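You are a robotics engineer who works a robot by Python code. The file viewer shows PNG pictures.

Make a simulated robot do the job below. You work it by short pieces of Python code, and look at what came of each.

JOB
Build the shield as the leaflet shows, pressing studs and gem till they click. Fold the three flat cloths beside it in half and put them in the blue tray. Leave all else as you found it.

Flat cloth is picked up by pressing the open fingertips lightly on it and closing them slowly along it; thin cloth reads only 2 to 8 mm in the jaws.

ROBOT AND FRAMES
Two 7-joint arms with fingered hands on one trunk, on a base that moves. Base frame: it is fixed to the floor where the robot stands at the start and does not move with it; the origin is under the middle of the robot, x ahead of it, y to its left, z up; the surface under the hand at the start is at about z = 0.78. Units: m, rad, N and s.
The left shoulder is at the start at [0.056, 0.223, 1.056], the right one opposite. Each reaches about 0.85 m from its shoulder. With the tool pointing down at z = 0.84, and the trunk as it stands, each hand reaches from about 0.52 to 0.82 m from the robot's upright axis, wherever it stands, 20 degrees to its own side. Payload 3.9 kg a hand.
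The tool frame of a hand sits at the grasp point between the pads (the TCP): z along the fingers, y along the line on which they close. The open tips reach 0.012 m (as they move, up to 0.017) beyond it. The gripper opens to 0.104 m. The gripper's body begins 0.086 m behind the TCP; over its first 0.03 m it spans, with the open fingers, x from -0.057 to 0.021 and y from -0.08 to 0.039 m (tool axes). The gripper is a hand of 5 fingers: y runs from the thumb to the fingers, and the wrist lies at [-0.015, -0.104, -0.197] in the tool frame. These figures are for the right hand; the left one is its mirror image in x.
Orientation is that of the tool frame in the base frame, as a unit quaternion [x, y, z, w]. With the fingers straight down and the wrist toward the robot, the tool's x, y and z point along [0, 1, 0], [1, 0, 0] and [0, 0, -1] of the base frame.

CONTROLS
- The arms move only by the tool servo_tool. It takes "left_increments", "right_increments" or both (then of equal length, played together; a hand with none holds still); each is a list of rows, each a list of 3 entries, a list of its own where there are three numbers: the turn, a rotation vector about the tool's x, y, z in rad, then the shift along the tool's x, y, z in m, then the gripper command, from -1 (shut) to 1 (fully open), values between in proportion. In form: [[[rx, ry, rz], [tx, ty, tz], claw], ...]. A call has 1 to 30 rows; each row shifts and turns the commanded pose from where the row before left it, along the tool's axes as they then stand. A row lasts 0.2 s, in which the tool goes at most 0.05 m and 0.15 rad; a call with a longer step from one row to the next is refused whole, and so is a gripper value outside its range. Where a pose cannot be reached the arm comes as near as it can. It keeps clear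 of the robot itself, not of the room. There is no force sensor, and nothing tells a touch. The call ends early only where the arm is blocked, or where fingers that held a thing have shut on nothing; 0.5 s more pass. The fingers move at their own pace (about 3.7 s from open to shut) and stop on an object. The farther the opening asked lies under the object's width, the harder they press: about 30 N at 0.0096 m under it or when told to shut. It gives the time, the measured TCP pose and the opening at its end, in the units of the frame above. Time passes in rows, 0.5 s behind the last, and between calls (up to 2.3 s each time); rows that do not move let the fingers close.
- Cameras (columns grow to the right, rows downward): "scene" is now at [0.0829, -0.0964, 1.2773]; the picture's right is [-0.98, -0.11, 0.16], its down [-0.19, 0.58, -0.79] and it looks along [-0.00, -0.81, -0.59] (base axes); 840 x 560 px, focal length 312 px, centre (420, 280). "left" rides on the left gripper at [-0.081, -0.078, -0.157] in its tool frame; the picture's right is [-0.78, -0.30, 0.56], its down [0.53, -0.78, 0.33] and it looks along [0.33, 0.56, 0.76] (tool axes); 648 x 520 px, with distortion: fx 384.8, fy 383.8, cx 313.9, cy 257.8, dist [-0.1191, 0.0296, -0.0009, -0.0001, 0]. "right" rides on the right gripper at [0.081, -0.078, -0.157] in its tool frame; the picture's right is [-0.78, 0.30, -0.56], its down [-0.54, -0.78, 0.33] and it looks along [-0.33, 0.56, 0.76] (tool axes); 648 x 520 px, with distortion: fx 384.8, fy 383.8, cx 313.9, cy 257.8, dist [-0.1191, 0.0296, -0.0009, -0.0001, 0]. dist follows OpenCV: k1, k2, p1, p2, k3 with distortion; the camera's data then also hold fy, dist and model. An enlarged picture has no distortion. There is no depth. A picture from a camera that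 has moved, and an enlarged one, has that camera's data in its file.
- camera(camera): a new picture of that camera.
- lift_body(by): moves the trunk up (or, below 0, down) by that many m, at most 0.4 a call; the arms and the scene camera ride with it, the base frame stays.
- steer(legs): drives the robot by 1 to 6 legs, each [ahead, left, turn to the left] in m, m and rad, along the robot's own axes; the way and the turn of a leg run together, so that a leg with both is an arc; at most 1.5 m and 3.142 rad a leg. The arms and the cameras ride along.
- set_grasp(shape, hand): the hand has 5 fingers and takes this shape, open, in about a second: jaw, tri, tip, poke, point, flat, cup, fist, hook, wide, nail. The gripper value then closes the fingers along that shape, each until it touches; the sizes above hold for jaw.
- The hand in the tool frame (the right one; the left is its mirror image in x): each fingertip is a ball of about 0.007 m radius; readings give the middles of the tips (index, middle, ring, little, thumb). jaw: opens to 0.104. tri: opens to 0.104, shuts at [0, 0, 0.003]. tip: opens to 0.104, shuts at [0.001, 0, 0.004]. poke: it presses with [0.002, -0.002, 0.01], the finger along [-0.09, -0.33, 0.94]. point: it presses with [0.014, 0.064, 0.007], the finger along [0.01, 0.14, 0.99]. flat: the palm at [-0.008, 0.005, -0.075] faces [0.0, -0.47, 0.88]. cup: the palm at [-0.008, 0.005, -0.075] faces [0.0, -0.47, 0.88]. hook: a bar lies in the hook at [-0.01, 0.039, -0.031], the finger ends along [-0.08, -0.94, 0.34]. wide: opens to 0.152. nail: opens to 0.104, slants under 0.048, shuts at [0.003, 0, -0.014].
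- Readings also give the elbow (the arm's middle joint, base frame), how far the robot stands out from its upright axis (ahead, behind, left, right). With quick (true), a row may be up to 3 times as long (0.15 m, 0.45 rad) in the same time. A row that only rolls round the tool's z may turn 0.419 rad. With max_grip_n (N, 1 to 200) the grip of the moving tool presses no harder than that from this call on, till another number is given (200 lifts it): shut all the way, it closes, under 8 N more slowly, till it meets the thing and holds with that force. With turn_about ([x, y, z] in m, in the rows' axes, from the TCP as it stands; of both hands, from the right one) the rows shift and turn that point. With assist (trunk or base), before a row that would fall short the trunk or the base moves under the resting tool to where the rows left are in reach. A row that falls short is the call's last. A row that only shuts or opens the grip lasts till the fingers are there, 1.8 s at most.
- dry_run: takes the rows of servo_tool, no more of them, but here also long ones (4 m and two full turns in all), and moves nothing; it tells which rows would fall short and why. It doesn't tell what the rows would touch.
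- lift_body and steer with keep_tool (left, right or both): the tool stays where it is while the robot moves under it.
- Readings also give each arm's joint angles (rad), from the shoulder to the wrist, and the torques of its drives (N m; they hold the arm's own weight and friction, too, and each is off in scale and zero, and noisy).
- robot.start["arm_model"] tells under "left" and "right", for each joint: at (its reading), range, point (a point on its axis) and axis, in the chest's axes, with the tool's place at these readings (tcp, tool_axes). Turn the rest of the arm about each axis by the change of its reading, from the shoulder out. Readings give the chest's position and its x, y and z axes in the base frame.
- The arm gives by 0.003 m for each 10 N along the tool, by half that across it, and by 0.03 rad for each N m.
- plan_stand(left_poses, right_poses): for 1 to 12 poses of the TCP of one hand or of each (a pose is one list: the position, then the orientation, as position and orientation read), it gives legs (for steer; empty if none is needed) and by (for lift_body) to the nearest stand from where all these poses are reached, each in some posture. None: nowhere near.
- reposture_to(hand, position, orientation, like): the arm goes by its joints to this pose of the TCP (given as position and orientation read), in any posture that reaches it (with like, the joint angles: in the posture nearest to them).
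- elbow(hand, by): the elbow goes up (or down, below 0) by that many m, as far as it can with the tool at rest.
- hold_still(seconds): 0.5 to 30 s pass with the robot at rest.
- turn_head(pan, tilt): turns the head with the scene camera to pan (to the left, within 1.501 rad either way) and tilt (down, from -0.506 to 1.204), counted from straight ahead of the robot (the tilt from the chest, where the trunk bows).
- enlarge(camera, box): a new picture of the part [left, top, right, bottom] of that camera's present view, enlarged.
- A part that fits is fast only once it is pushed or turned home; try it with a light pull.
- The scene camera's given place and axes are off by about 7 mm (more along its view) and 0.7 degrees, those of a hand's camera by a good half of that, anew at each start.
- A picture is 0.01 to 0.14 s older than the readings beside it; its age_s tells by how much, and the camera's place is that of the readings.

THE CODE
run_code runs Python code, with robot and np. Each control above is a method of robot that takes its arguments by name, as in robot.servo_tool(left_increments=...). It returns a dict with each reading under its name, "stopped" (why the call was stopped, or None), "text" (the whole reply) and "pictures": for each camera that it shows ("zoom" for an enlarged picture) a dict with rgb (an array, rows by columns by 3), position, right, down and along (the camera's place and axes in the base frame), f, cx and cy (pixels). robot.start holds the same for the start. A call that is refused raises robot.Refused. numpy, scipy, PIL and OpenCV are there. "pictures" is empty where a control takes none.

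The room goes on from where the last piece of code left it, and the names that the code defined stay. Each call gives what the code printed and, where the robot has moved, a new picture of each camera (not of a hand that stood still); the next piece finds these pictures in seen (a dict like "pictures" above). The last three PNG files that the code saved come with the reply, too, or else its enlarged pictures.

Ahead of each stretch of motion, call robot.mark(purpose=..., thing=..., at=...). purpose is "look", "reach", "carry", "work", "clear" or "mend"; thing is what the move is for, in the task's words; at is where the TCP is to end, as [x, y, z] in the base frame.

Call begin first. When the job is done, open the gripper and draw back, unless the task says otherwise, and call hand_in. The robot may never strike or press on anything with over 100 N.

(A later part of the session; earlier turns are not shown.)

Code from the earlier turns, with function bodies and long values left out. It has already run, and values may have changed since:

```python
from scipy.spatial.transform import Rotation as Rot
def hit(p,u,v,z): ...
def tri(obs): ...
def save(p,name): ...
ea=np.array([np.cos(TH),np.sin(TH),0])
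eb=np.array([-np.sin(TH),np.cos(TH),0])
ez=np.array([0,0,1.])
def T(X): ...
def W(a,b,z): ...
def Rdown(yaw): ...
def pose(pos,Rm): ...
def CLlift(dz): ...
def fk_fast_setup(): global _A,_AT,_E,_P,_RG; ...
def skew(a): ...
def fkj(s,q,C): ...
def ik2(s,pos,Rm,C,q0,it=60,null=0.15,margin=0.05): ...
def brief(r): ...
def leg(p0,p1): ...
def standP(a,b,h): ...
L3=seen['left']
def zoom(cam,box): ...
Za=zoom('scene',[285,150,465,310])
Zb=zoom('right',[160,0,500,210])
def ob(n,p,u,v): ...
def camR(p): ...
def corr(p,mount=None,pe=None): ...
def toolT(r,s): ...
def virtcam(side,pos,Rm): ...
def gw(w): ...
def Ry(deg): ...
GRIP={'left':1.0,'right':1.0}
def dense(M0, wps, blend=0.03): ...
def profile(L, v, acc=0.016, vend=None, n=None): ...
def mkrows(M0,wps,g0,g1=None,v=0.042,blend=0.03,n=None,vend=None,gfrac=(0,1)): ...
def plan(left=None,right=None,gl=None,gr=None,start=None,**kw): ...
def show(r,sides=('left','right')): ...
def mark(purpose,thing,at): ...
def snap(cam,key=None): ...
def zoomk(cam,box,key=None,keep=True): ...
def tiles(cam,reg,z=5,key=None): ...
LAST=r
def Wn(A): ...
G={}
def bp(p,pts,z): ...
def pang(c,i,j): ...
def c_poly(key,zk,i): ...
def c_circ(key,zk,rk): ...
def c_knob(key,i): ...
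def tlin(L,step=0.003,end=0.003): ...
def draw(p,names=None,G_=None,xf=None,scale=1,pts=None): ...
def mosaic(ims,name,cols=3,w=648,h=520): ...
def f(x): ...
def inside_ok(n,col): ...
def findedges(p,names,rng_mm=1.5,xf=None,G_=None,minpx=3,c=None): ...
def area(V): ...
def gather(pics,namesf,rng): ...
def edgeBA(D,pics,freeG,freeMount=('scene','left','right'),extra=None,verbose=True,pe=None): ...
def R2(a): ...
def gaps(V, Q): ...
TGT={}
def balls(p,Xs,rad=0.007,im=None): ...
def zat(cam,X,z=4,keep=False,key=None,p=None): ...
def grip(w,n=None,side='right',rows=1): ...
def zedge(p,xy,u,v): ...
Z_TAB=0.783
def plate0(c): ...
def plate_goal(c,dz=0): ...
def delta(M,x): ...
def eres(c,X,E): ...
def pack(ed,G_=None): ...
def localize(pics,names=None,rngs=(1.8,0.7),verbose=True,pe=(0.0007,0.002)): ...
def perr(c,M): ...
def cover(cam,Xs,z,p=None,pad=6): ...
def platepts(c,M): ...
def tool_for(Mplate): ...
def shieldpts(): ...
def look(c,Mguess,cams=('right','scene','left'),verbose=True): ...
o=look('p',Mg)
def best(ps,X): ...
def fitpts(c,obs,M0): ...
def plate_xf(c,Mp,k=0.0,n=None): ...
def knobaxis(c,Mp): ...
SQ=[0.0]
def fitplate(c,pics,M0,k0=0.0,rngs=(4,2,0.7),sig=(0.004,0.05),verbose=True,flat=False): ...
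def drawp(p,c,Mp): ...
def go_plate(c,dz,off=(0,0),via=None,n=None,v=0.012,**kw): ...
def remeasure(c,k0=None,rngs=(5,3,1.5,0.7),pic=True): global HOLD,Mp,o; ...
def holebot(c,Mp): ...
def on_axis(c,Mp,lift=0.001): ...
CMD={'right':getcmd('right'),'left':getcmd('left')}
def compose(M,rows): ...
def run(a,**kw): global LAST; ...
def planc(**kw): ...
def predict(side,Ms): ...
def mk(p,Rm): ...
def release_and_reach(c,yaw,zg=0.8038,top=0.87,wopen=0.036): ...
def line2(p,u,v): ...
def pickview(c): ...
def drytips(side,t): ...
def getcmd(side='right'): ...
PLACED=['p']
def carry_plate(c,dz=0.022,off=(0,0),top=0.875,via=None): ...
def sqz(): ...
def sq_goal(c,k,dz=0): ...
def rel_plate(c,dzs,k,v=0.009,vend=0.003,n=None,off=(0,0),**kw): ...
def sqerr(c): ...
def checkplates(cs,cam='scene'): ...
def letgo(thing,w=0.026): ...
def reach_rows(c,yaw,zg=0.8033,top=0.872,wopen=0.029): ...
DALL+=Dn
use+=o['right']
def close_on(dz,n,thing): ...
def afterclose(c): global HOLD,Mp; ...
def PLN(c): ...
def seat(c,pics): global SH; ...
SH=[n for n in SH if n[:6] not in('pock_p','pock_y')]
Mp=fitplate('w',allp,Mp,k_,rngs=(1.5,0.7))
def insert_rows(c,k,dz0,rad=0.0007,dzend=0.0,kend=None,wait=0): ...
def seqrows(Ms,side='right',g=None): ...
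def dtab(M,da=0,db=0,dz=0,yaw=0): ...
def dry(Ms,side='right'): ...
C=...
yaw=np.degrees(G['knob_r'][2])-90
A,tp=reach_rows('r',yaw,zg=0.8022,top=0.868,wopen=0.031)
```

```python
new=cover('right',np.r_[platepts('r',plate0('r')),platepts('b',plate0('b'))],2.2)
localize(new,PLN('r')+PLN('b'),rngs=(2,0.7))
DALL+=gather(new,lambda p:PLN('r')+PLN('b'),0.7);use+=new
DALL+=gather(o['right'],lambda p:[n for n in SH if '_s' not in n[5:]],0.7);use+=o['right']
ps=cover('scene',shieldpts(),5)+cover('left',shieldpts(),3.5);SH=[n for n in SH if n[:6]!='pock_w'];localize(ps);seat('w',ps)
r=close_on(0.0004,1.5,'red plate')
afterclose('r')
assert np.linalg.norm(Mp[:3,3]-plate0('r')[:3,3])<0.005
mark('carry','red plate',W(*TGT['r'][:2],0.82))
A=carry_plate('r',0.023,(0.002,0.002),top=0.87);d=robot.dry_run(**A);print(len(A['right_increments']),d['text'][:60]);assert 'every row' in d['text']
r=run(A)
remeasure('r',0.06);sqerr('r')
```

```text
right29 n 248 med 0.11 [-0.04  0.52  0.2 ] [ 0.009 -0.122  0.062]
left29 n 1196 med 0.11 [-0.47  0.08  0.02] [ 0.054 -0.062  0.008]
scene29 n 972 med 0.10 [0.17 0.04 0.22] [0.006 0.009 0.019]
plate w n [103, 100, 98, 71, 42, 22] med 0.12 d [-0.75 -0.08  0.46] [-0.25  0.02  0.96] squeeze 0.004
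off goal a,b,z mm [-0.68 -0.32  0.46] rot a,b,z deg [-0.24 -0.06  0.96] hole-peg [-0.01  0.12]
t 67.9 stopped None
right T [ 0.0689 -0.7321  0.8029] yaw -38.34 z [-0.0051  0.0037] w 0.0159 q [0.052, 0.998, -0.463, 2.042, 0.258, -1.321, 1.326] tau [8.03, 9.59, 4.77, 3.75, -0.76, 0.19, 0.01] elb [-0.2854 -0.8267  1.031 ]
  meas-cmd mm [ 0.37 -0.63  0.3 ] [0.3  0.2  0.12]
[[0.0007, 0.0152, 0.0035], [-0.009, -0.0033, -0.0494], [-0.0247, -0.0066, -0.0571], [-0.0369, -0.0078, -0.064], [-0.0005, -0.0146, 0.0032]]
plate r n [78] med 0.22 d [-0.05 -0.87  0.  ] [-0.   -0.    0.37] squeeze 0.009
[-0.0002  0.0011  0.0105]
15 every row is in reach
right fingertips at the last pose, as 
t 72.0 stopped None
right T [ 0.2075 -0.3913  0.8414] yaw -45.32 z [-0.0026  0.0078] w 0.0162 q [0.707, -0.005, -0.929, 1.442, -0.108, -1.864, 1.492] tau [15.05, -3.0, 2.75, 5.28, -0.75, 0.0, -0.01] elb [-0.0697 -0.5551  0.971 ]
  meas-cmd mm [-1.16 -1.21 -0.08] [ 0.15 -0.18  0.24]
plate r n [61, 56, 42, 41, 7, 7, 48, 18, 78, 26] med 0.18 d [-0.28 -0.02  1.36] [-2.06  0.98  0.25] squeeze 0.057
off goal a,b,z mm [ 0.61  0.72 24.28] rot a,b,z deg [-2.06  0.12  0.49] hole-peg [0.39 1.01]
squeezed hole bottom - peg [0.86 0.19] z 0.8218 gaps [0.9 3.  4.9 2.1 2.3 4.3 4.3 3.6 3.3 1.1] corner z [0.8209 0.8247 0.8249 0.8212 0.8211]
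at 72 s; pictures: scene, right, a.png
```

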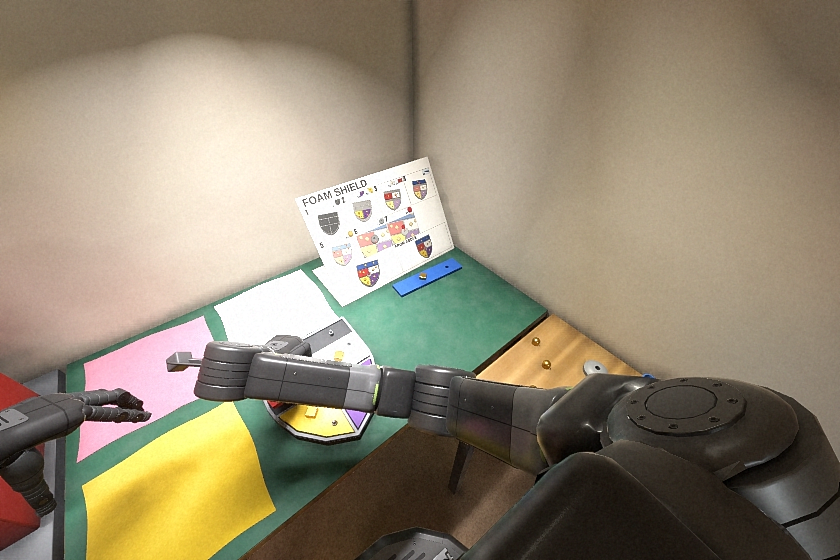

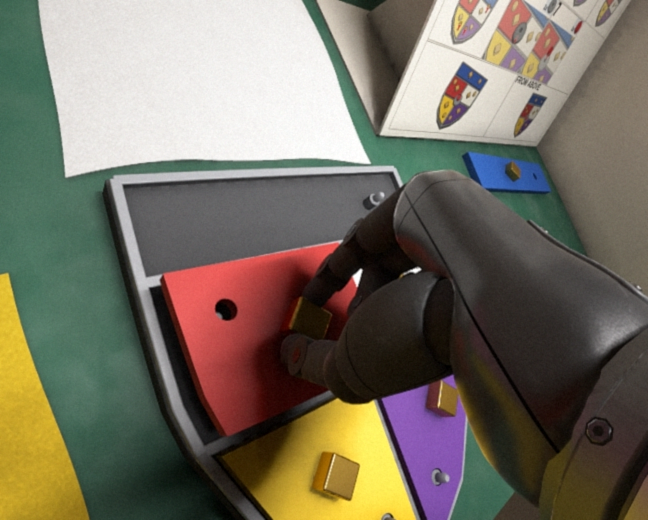

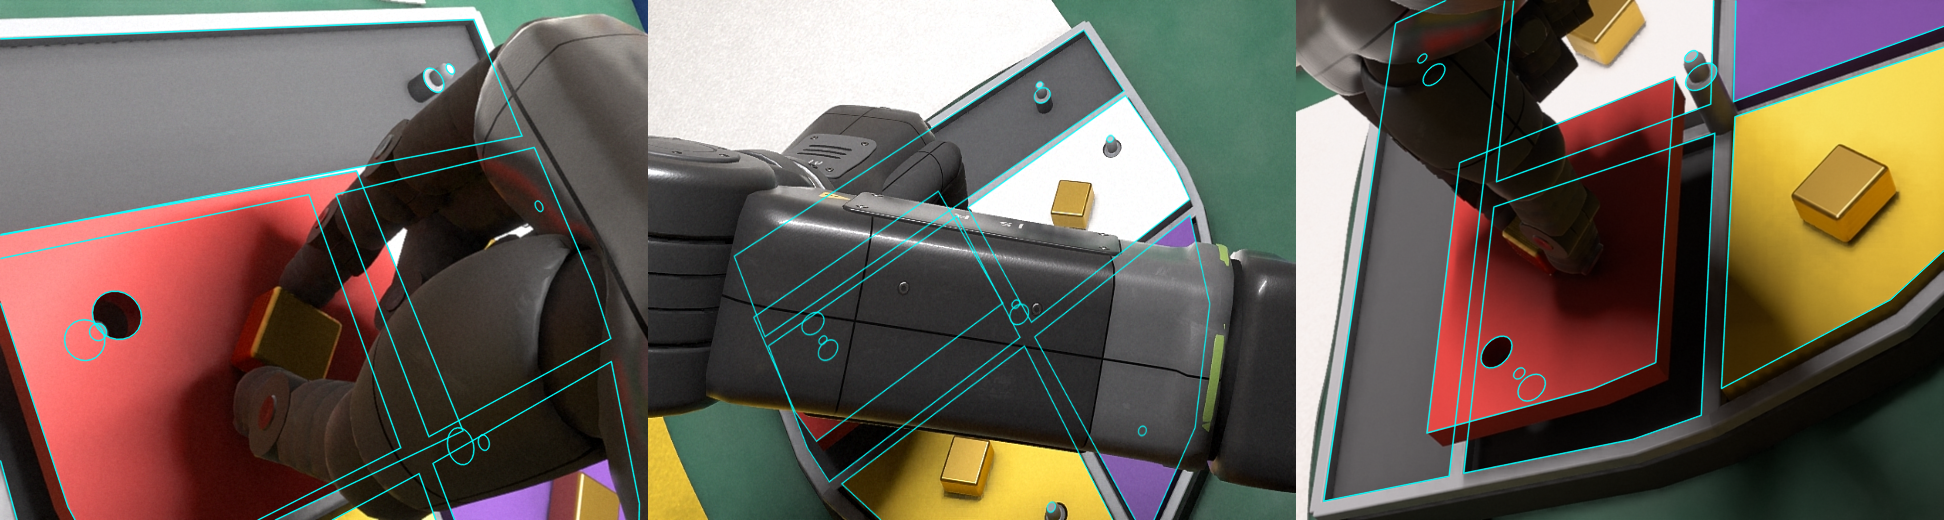

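```python
r=rel_plate('r',[0.0205,0.011],SQ[0],v=0.006)
remeasure('r',SQ[0],rngs=(4,2,0.7));sqerr('r')
rv=np.degrees(Rot.from_matrix(Mp[:3,:3]@plate_goal('r')[:3,:3].T).as_rotvec())
if np.abs(rv).max()<2 and np.linalg.norm((Mp[:3,3]-plate_goal('r')[:3,3])[:2])<0.002:
    r=run(insert_rows('r',SQ[0],0.011,rad=0.0006))
    remeasure('r',SQ[0],rngs=(6,4,2,0.7));sqerr('r')
```

```text
t 74.0 stopped None
right T [ 0.207  -0.3909  0.8283] yaw -45.30 z [-0.0018  0.0367] w 0.0162 q [0.693, 0.009, -0.935, 1.435, -0.086, -1.822, 1.52] tau [15.67, -3.6, 2.6, 4.65, -0.8, 0.11, 0.03] elb [-0.0734 -0.5596  0.968 ]
  meas-cmd mm [-0.81  0.01  0.02] [-0.22  0.01  0.23]
plate r n [61, 47, 43, 36, 9, 9, 29, 17, 78, 27] med 0.12 d [-0.06  0.01 -0.15] [-0.05  0.16 -0.08] squeeze 0.058
off goal a,b,z mm [ 0.01  1.31 11.  ] rot a,b,z deg [-0.51  0.21  0.41] hole-peg [-0.15  1.59]
squeezed hole bottom - peg [0.32 1.01] z 0.8094 gaps [1.4 3.8 5.8 2.9 1.6 3.9 3.5 2.7 2.5 0.4] corner z [0.8091 0.8101 0.8104 0.8095 0.8094]
t 76.7 stopped None
right T [ 0.2065 -0.3923  0.8176] yaw -45.29 z [-0.0037  0.0472] w 0.0162 q [0.675, 0.014, -0.93, 1.422, -0.086, -1.792, 1.525] tau [14.86, -2.77, 2.6, 4.92, -0.81, 0.19, 0.03] elb [-0.0772 -0.5609  0.964 ]
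  meas-cmd mm [-0.95 -0.12  0.31] [-0.02  0.28  0.15]
plate r n [60, 45, 43, 32, 9, 10, 29, 17, 78, 36] med 0.11 d [ 0.13 -0.05 -0.05] [-0.06 -0.19 -0.06] squeeze 0.060
off goal a,b,z mm [-0.35  0.07  0.25] rot a,b,z deg [0.1  0.12 0.36] hole-peg [-0.47  0.33]
squeezed hole bottom - peg [ 0.02 -0.16] z 0.7991 gaps [1.7 4.2 4.7 1.8 1.2 3.6 4.6 3.9 3.7 1.5] corner z [0.7991 0.7989 0.799  0.7992 0.7992]
at 77 s; pictures: scene, right, a.png
```

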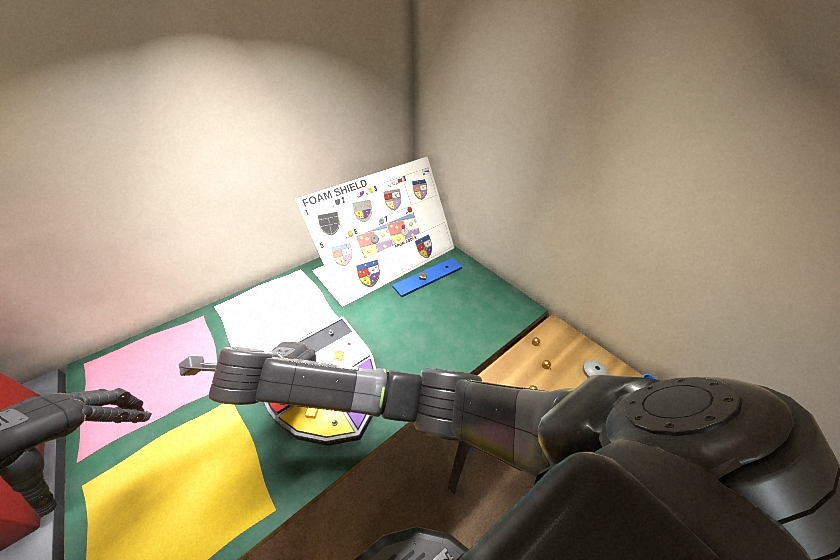

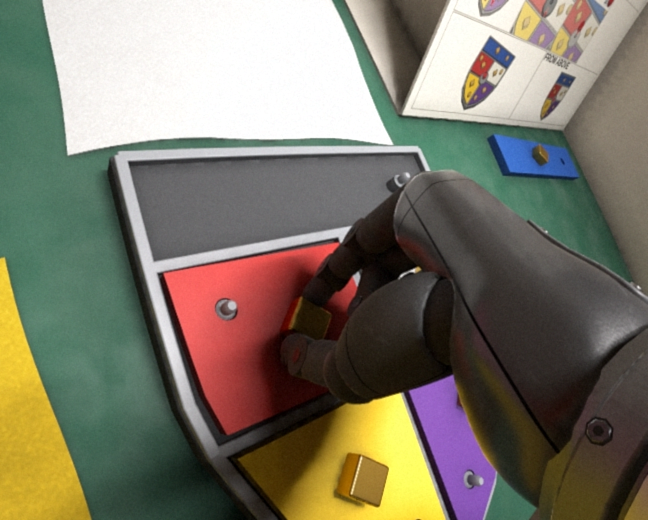

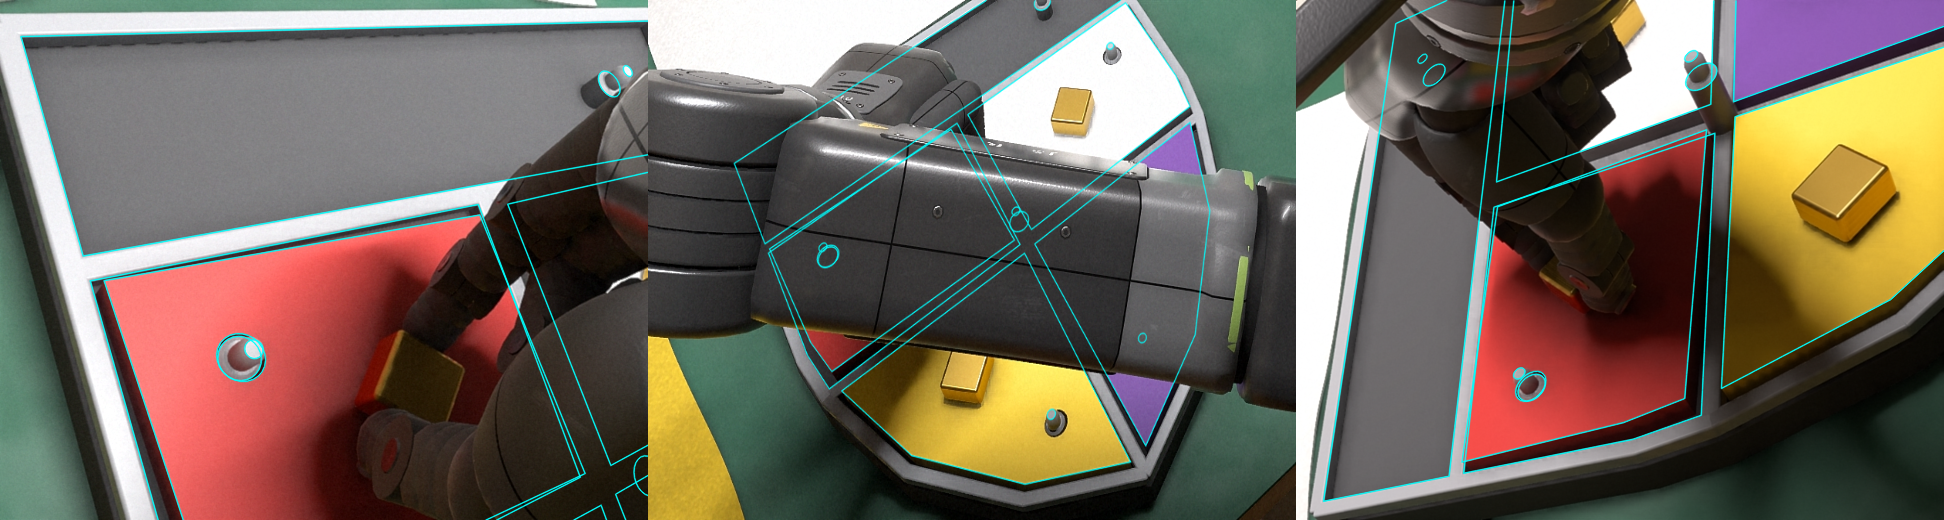

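```python
for z,c in ((Za,'scene'),(Zb,'right')):z['cam']=c;z['key']=c+'3'
print('top right',T(tri([(corr(Za),597,21),(corr(Zb),628,222)])[0]),'bottom left',T(tri([(corr(Za),302,548),(corr(Zb),10,222)])[0]),'top left',T(tri([(corr(Za),133,172),(corr(L3),365,33)])[0]),'bottom right',T(hit(corr(Za),694,343,Z_TAB)))
```

```text
top right [ 0.5009 -1.0011  1.0509] bottom left [ 0.3595 -0.5876  0.7851] top left [ 0.5107 -0.5881  1.0458] bottom right [ 0.3593 -1.0103  0.783 ]
at 77 s; pictures: none, as the robot has not moved
```

```python
letgo('red plate',0.025);PLACED.append('r')
yaw=np.degrees(G['knob_b'][2])-90
A,tp=reach_rows('b',yaw,zg=0.8022,top=0.865,wopen=0.031)
d=robot.dry_run(**A);assert 'every row' in d['text'],d['text']
mark('reach','blue plate',tp);r=run(A)
pickview('b')
```

```text
t 78.1 stopped None
right T [ 0.2065 -0.3923  0.8178] yaw -45.29 z [-0.0037  0.0472] w 0.0267 q [0.675, 0.016, -0.93, 1.424, -0.086, -1.792, 1.525] tau [15.16, -2.97, 2.65, 4.85, -0.71, 0.06, -0.02] elb [-0.0772 -0.5609  0.964 ]
  meas-cmd mm [-0.95 -0.12  0.51] [-0.02  0.28  0.15]
t 81.9 stopped None
right T [ 0.3045 -0.8275  0.8015] yaw -48.94 z [-0.0003  0.0045] w 0.0291 q [0.848, 0.524, -0.574, 0.845, 0.253, -1.082, 0.937] tau [17.69, 5.17, 2.88, 4.83, -0.61, 0.38, 0.05] elb [-0.0766 -0.7273  1.033 ]
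  meas-cmd mm [ 0.28 -0.46 -0.7 ] [ 0.25 -0.07  0.24]
right35 n 155 med 0.04 [ 1.14 -0.22  1.44] [-0.045 -0.022  0.084]
tips rel knob (tool axes, mm; z = below plate top) [[  1.1  22.6  -6.2]
 [  1.4 -22.7  -7.4]]
at 82 s; pictures: scene, right, a.png
```

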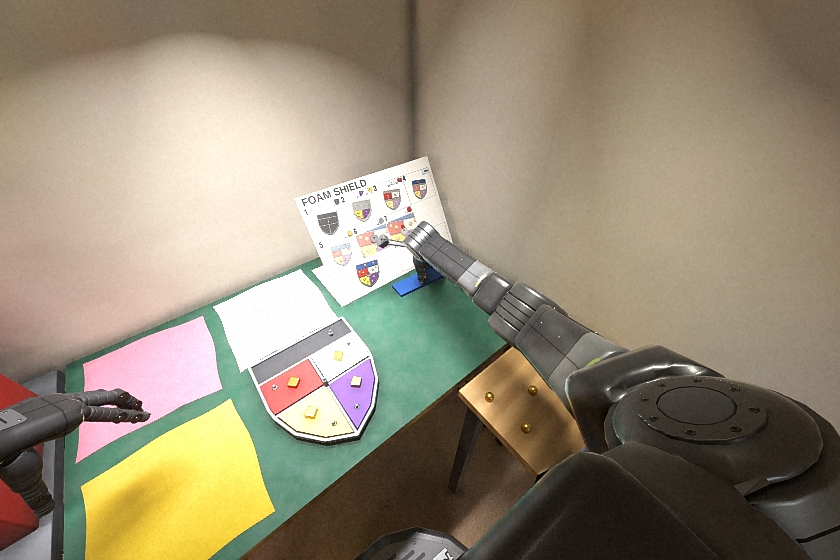

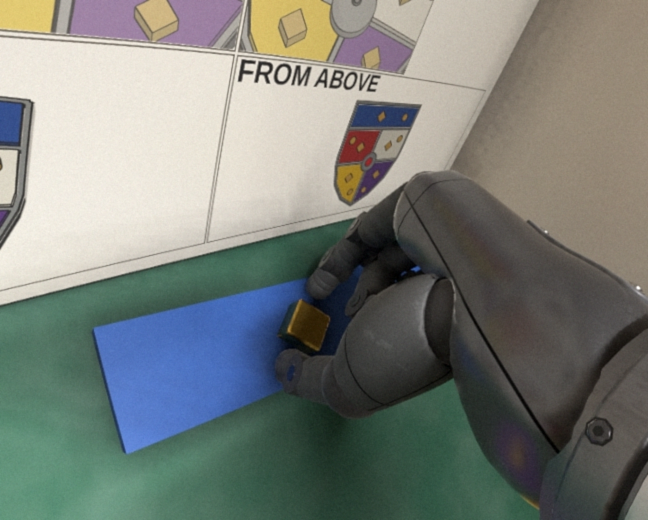

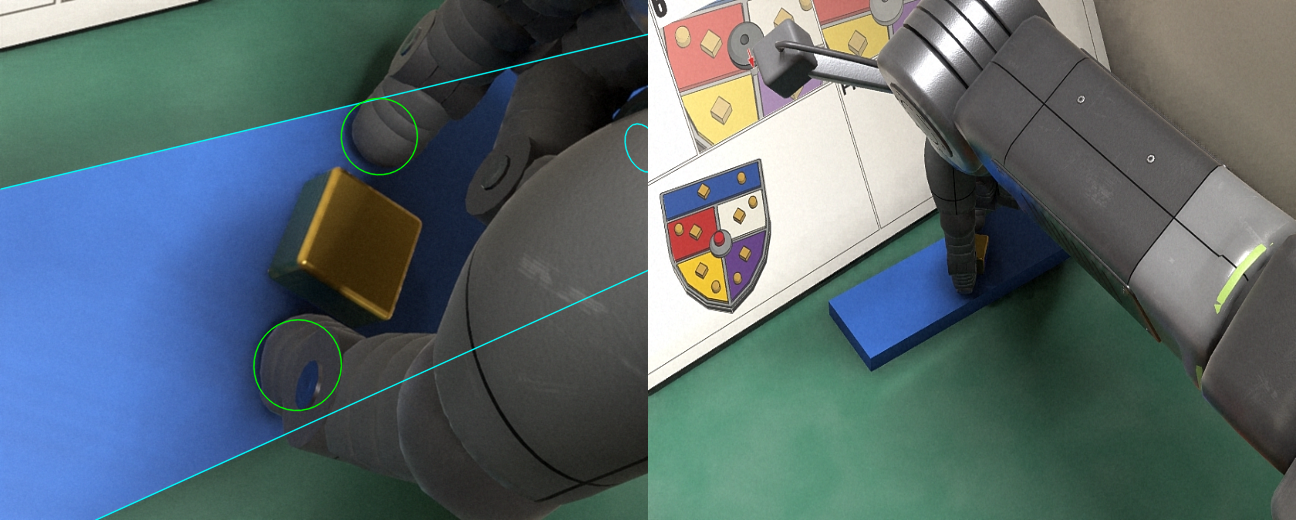

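```python
new=cover('right',platepts('b',plate0('b')),2.2);DALL+=gather(new,lambda p:PLN('b'),0.7);use+=new
DALL+=gather(o['right'],lambda p:[n for n in SH if '_s' not in n[5:]],0.7);use+=o['right']
ps=cover('scene',shieldpts(),5)+cover('left',shieldpts(),3.5);SH=[n for n in SH if n[:6]!='pock_r'];localize(ps);seat('r',ps)
def sq_goal(c,k,dz=0,_c={}):
    if (c,k) not in _c:
        g=plate_goal(c,0);V=np.c_[G['poly_'+c],np.full(len(G['poly_'+c]),G['z_pl'][0])];Hh=np.array([[*G['hole_'+c],G['z_pl'][0]]])
        def at(an):
            M=delta(g,np.r_[0,0,0,0,0,an]);xf=plate_xf(c,M,k+1e-9,knobaxis(c,M));d=W(*G['peg_'+c],0)-xf(0,Hh)[0];d[2]=0;M[:3,3]+=d
            gp=gaps(T(plate_xf(c,M,k+1e-9,knobaxis(c,M))(0,V))[:,:2],G['pock_'+c])
            return M,(min(gp[[0,1,4,5]]) if c=='b' else gp.min())
        _c[(c,k)]=max([at(an) for an in np.radians(np.linspace(-4,4,161))],key=lambda x:x[1])
    M,gp=_c[(c,k)];M=M.copy();M[2,3]+=dz;return M,gp
r=close_on(0.0,2,'blue plate')
afterclose('b')
assert np.linalg.norm(Mp[:3,3]-plate0('b')[:3,3])<0.005
mark('carry','blue plate',W(*TGT['b'][:2],0.82))
A=carry_plate('b',0.036,(0.0,-0.003),top=0.875);d=robot.dry_run(**A);print(len(A['right_increments']),d['text'][:60]);assert 'every row' in d['text']
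r=run(A)
remeasure('b',0.07,rngs=(7,4,2,0.7));sqerr('b')
```

```text
left35 n 1137 med 0.14 [-0.65  0.13 -0.09] [ 0.048 -0.048  0.008]
scene35 n 924 med 0.11 [0.18 0.28 0.24] [-0.018  0.018  0.02 ]
plate r n [100, 100, 50, 32, 100, 52] med 0.07 d [-0.45  0.5   0.07] [0.04 0.02 0.16] squeeze 0.001
off goal a,b,z mm [-0.59  0.32  0.07] rot a,b,z deg [0.04 0.03 0.16] hole-peg [-0.6   0.53]
t 83.2 stopped None
right T [ 0.3045 -0.8275  0.8018] yaw -48.94 z [-0.0003  0.0045] w 0.0153 q [0.846, 0.525, -0.574, 0.846, 0.253, -1.082, 0.937] tau [17.57, 5.5, 2.86, 4.76, -0.49, 0.4, 0.01] elb [-0.0766 -0.7273  1.033 ]
  meas-cmd mm [ 0.28 -0.46 -0.4 ] [ 0.25 -0.07  0.24]
[[0.001, 0.015, 0.0042], [-0.0099, -0.0029, -0.0502], [-0.0255, -0.0071, -0.0579], [-0.036, -0.0078, -0.0637], [0.0005, -0.0165, 0.0032]]
plate b n [55, 37] med 0.05 d [ 0.34 -0.58  0.  ] [ 0.   -0.    0.07] squeeze 0.009
[0.0002 0.0012 0.0094]
16 every row is in reach
right fingertips at the last pose, as 
t 85.5 stopped stopped in row 10 (right hand): the held thing left the tool; the commanded pose is now the measured one
right T [ 0.2904 -0.582   0.8756] yaw -46.49 z [-0.0038  0.0024] w 0.0 q [0.834, 0.3, -0.731, 1.356, 0.096, -1.653, 1.237] tau [18.1, 1.06, 3.64, 4.35, -0.67, 0.34, 0.0] elb [-0.0542 -0.6589  1.01  ]
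time: 85.5
left_position: [0.3632, -0.4624, 0.9701]
left_orientation: [0.996, 0.091, 0.001, 0.003]
left_grip_width: 0.1038
left_shape: jaw
left_fingertips: [[-0.0066, 0.058, 0.0031], [0.0116, 0.0591, 0.004], [0.0275, 0.0606, 0.0], [0.043, 0.0573, -0.0181], [0.0006, -0.0591, 0.0022]]
left_joint angle
  meas-cmd mm [ 0.2   0.05 -0.62] [ 0.    0.1  -0.02]
plate b n [1, 6] med 0.14 d [-2.86  0.68 -0.24] [-0.13  0.11  3.4 ] squeeze 0.031
off goal a,b,z mm [   5.67 -156.95   57.98] rot a,b,z deg [-0.29  0.24  1.57] hole-peg [   8.2  -156.85]
squeezed hole bottom - peg [   6.76 -155.58] z 0.8572 gaps [ -4.1  -4.1  67.8  65.7   7.9   7.9 160.6 158.5] corner z [0.8562 0.8573 0.8576 0.8564]
at 87 s; pictures: scene, right, a.png
```

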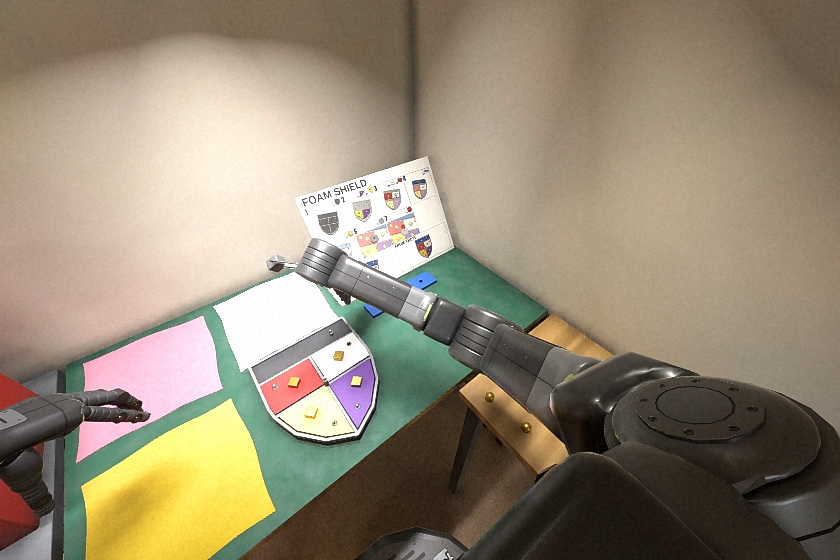

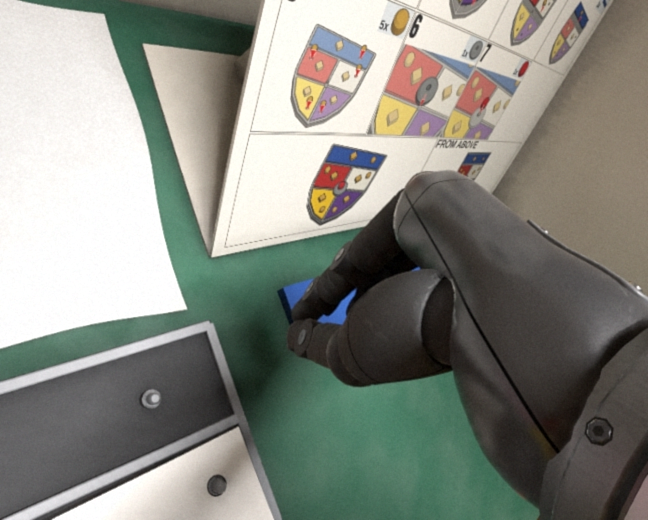

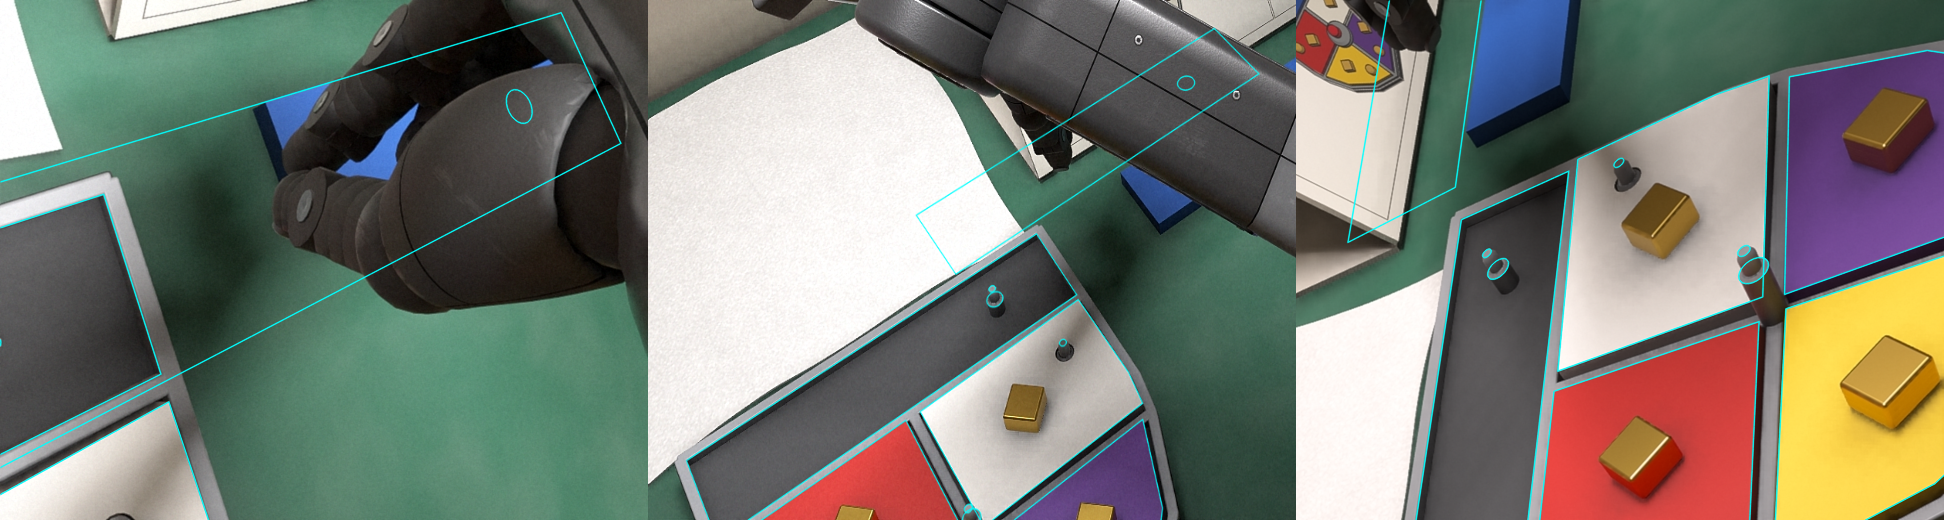

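```python
a=zoomk('scene',[340,245,480,338],keep=False);b=zoomk('right',[250,240,440,390],keep=False);pl=snap('left')
save(a,'a.png');save(b,'b.png');save(pl,'c.png')
```

```text
at 87 s; pictures: a.png, b.png, c.png
```

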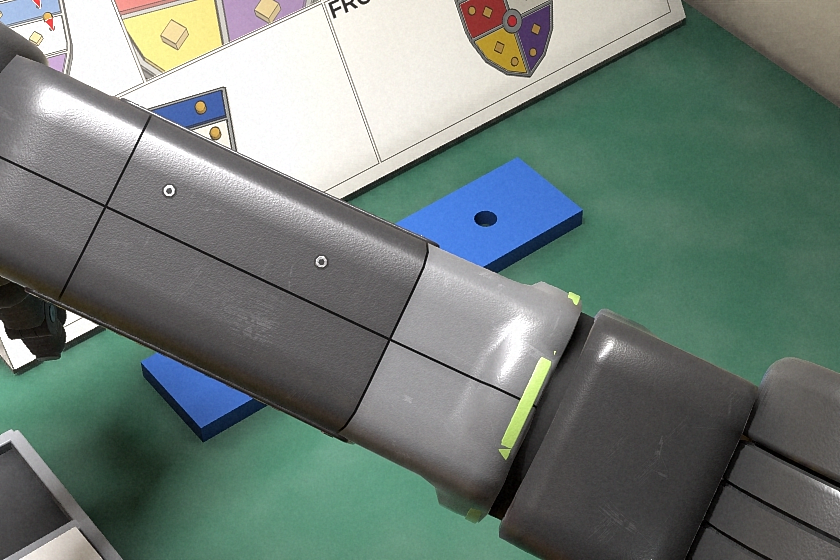

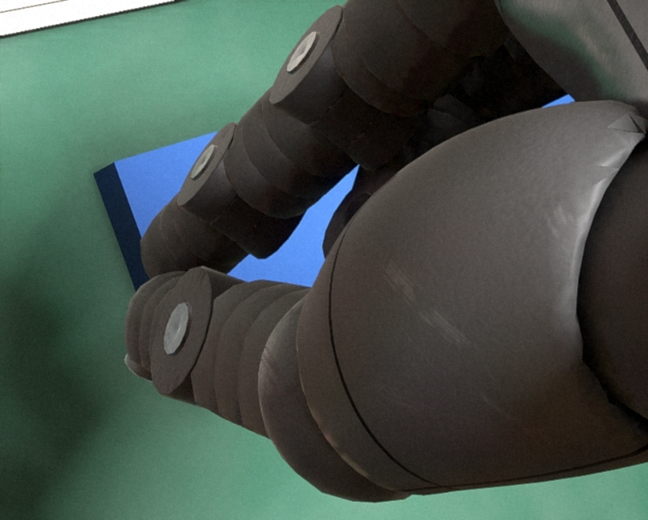

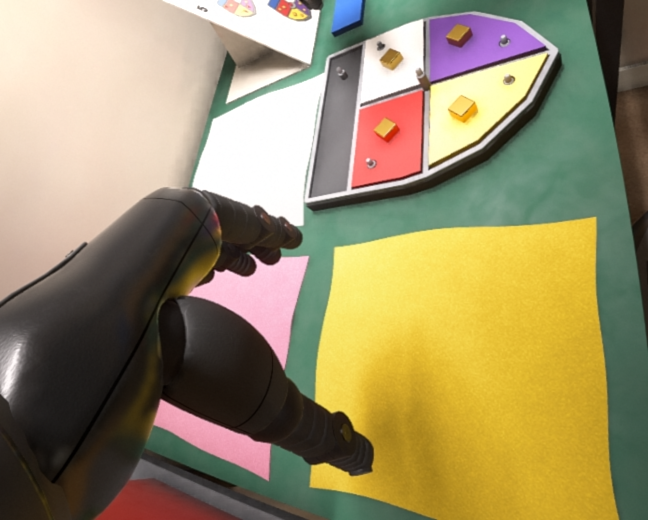

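```python
M1=fitpts('b',[(a,'A',142,362),(a,'B',518,157),(a,'C',583,209),(a,'D',201,427),(a,'H',485,218),(b,'A',114,162)],dtab(plate0('b'),db=0.1))
rv=Rot.from_matrix(M1[:3,:3]).as_rotvec();print(T(M1[:3,3]),np.degrees(rv))
M1[:3,:3]=Rot.from_rotvec([0,0,rv[2]]).as_matrix();M1[2,3]=G['z_pl'][0]
MB=fitplate('b',[a,b]+o['left'],M1,0.0,rngs=(4,2,0.7),flat=True);print(T(MB[:3,3]),np.degrees(Rot.from_matrix(MB[:3,:3]).as_rotvec()))
save({'rgb':drawp(a,'b',MB)},'a.png')
```

```text
[-1.   0.1 -0.4  0.2  0.1 -0.4  0.5  0.2  0.8  0.3  0.1 -0.2]
[ 0.2968 -0.7236  0.7921] [0.4774 1.0812 4.8573]
plate b n [84, 10, 38] med 0.09 d [0.16 0.47 0.  ] [ 0.   0.  -0.1] squeeze -0.001
[ 0.2968 -0.7231  0.7924] [0.0001 0.     4.7603]
at 87 s; pictures: a.png
```

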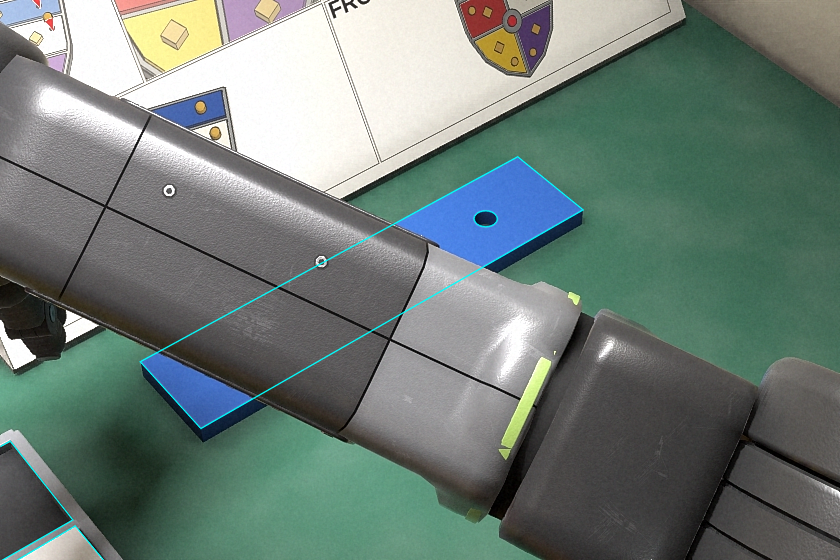

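```python
yaw=np.degrees(G['knob_b'][2])+4.76-90;Rm=Ry(yaw)
tp=MB[:3,3].copy();tp[2]=0.8012;tp+=-0.001*Rm[:,1]-0.0025*Rm[:,0]
ov=tp+[0,0,0.045]
mark('mend','blue plate',tp)
A=planc(right=[(ov,Rm),(tp,Rm)],gr=gw(0.032),gfrac=(0,0.15),blend=0.02,vend=0.005,v=0.03,n=10)
r=run(A)
ps=cover('right',platepts('b',MB),2.2)
M_=fitplate('b',ps,MB,0.0,rngs=(4,2,0.7),flat=True)
M=toolT(LAST,'right');tw=np.array(LAST['right_fingertips'])@M[:3,:3].T+M[:3,3]
print('tips rel knob',(((tw[[0,4]]-M_[:3,3])@M[:3,:3])*1e3).round(1))
a=zat('right',M_[:3,3],3);save({'rgb':balls(a,tw[[0,4]])},'a.png')
```

```text
t 89.8 stopped None
right T [ 0.2941 -0.725   0.8009] yaw -44.73 z [-0.0005  0.0044] w 0.0327 q [0.75, 0.487, -0.648, 1.143, 0.194, -1.257, 1.08] tau [15.98, 4.31, 3.24, 4.38, -0.63, 0.34, 0.05] elb [-0.0908 -0.7143  1.007 ]
  meas-cmd mm [-0.2  -0.83 -0.3 ] [ 0.25 -0.06 -0.32]
plate b n [53, 32] med 0.09 d [-0.95  0.47 -0.  ] [-0.    0.    0.18] squeeze 0.011
tips rel knob [[ -3.1  23.   -4.3]
 [ -1.9 -23.2  -5. ]]
at 90 s; pictures: scene, right, a.png
```

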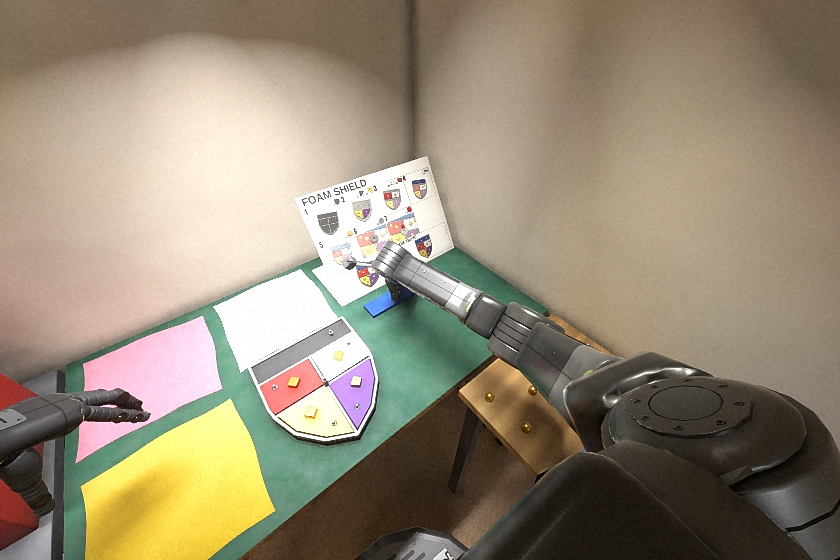

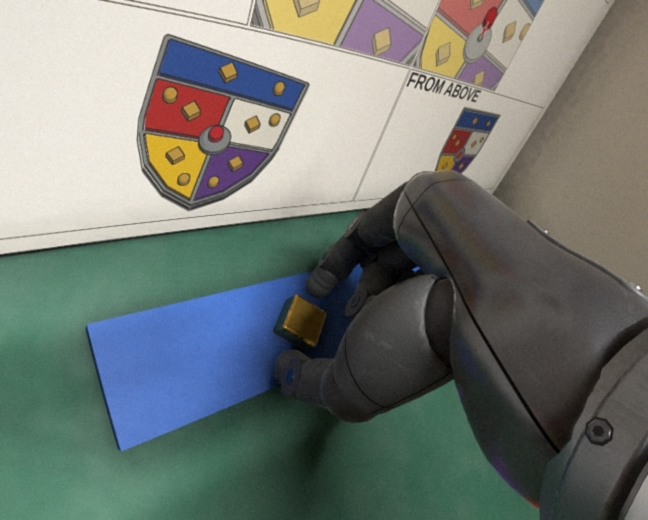

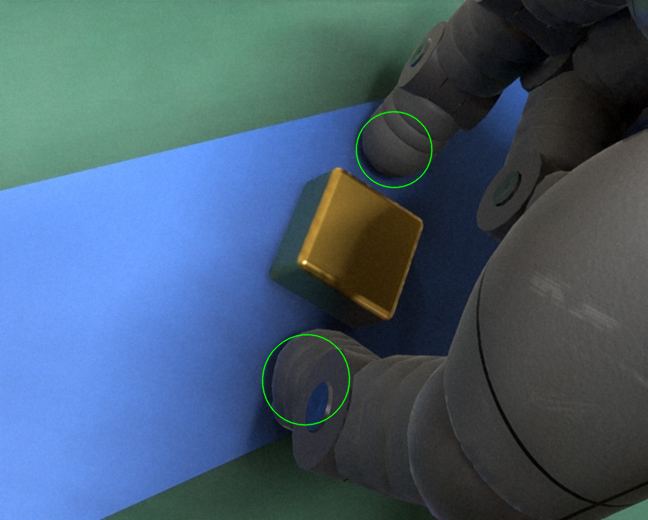

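```python
HOLD=np.linalg.inv(toolT(LAST,'right'))@M_
mark('mend','blue plate',CMD['right'][:3,3]+[0,0,0.02])
r=run({'right_increments':[[[0,0,0],[0,0,0],-1.0]]*2},max_grip_n=6);print(r['right_fingertips'])
C=CMD['right'];r=run(seqrows([dtab(C,dz=z) for z in (0.003,0.008,0.014,0.02)]));print(r['right_fingertips'])
def look(c,Mguess,cams=('right','scene','left'),verbose=True):
    o={}
    for cam in cams:
        p=snap(cam);pts=np.r_[platepts(c,Mguess),shieldpts()]
        o[cam]=cover(cam,pts,{'right':2.2,'scene':5,'left':3.5}[cam],p)
        localize(o[cam],verbose=verbose)
    return o
remeasure('b',0.1,rngs=(7,4,2,0.7));sqerr('b')
```

```text
t 91.5 stopped None
right T [ 0.2949 -0.7248  0.8008] yaw -44.26 z [0.0006 0.0028] w 0.0153 q [0.75, 0.487, -0.648, 1.141, 0.195, -1.25, 1.072] tau [15.96, 3.59, 3.25, 4.03, -0.26, 0.17, -0.06] elb [-0.0908 -0.7143  1.007 ]
  meas-cmd mm [ 0.59 -0.66 -0.4 ] [ 0.14 -0.09  0.15]
[[0.0009, 0.0128, 0.004], [-0.0078, -0.0039, -0.0546], [-0.0254, -0.0071, -0.0621], [-0.0355, -0.0083, -0.068], [-0.0006, -0.0172, 0.0032]]
t 92.7 stopped None
right T [ 0.294  -0.7255  0.8203] yaw -44.26 z [0.0006 0.0028] w 0.015 q [0.761, 0.504, -0.635, 1.192, 0.211, -1.302, 1.058] tau [17.6, 4.75, 3.66, 4.66, -0.56, 0.34, -0.06] elb [-0.0901 -0.7193  1.011 ]
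  meas-cmd mm [-0.26 -1.27 -0.9 ] [ 0.14 -0.09  0.15]
[[0.0003, 0.0126, 0.004], [-0.0076, -0.0016, -0.0582], [-0.0245, -0.0048, -0.0645], [-0.0375, -0.0046, -0.0707], [-0.0006, -0.0172, 0.0032]]
plate b n [28, 17, 43, 22, 46, 47, 26] med 0.20 d [-0.85  1.67  1.62] [-0.64 -1.02  0.23] squeeze 0.101
off goal a,b,z mm [  11.55 -296.03    5.44] rot a,b,z deg [-0.37 -1.23  1.29] hole-peg [  13.63 -295.94]
squeezed hole bottom - peg [   9.21 -291.61] z 0.8047 gaps [-14.3 -14.3 -73.6 -77.1  19.9  19.9 303.5 299.8] corner z [0.8043 0.8054 0.8044 0.8033]
at 93 s; pictures: scene, right, a.png
```

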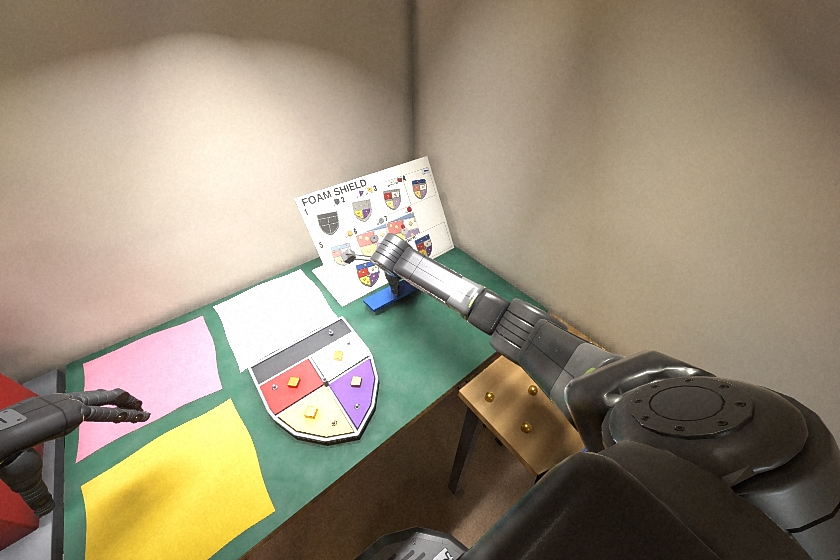

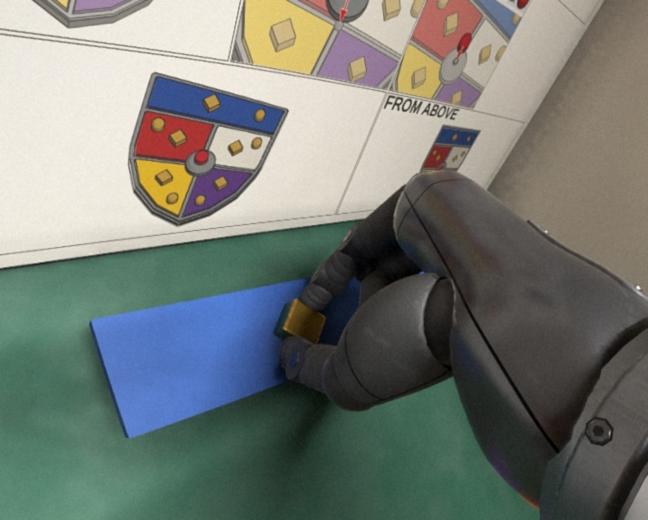

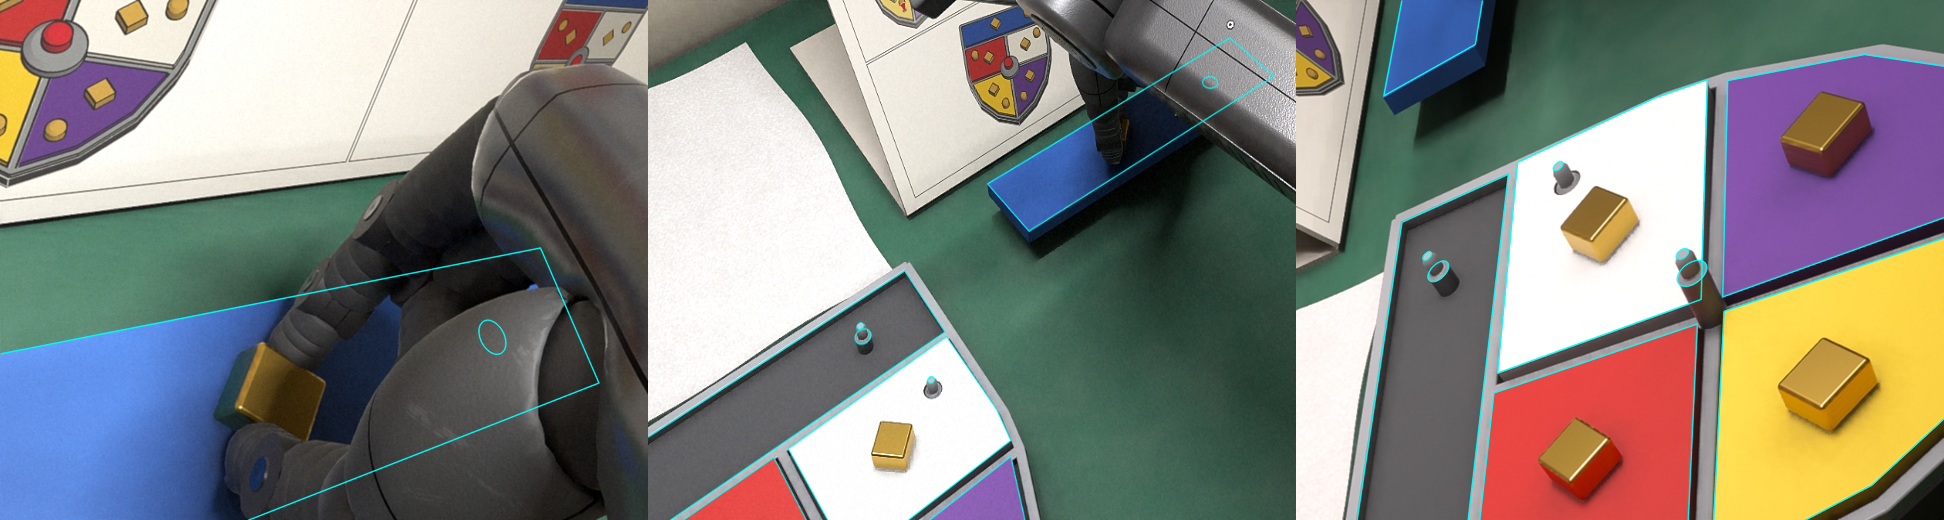

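```python
mark('carry','blue plate',W(*TGT['b'][:2],0.82))
g=sq_goal('b',0.12,0.024)[0];Mt=tool_for(g);C=CMD['right']
up=C[:3,3]+0.012*eb;up[2]=0.85;ov=Mt[:3,3].copy();ov[2]=0.85
A=planc(right=[(up,C[:3,:3]),(ov,Mt[:3,:3]),(Mt[:3,3],Mt[:3,:3])],v=0.03,blend=0.012,vend=0.005)
r=run(A,max_grip_n=4);print(r['right_fingertips'])
remeasure('b',0.13,rngs=(6,4,2,0.7));sqerr('b')
```

```text
t 95.8 stopped None
right T [ 0.2826 -0.4349  0.8378] yaw -41.79 z [-0.0222  0.0116] w 0.0147 q [0.834, 0.016, -0.853, 1.183, -0.012, -1.637, 1.349] tau [18.07, -2.7, 2.82, 4.81, -0.75, 0.25, -0.03] elb [-0.0395 -0.5656  1.001 ]
  meas-cmd mm [-0.05 -0.26 -1.05] [ 0.21 -0.02  0.11]
[[0.0003, 0.0126, 0.004], [-0.0077, -0.003, -0.056], [-0.0247, -0.0065, -0.063], [-0.0361, -0.0057, -0.0681], [-0.0006, -0.0172, 0.0032]]
plate b n [48, 28, 41, 20, 52, 36, 97, 97] med 0.19 d [-0.17 -0.19 -1.75] [ 1.87 -0.07 -0.8 ] squeeze 0.138
off goal a,b,z mm [-0.28 -5.64 21.22] rot a,b,z deg [2.   0.54 2.96] hole-peg [ 4.42 -5.43]
squeezed hole bottom - peg [-2.14  0.68] z 0.8171 gaps [ 1.7  6.3  7.8  2.   0.4  5.1 15.5  9.7] corner z [0.8228 0.8156 0.8159 0.8231]
at 96 s; pictures: scene, right, a.png
```

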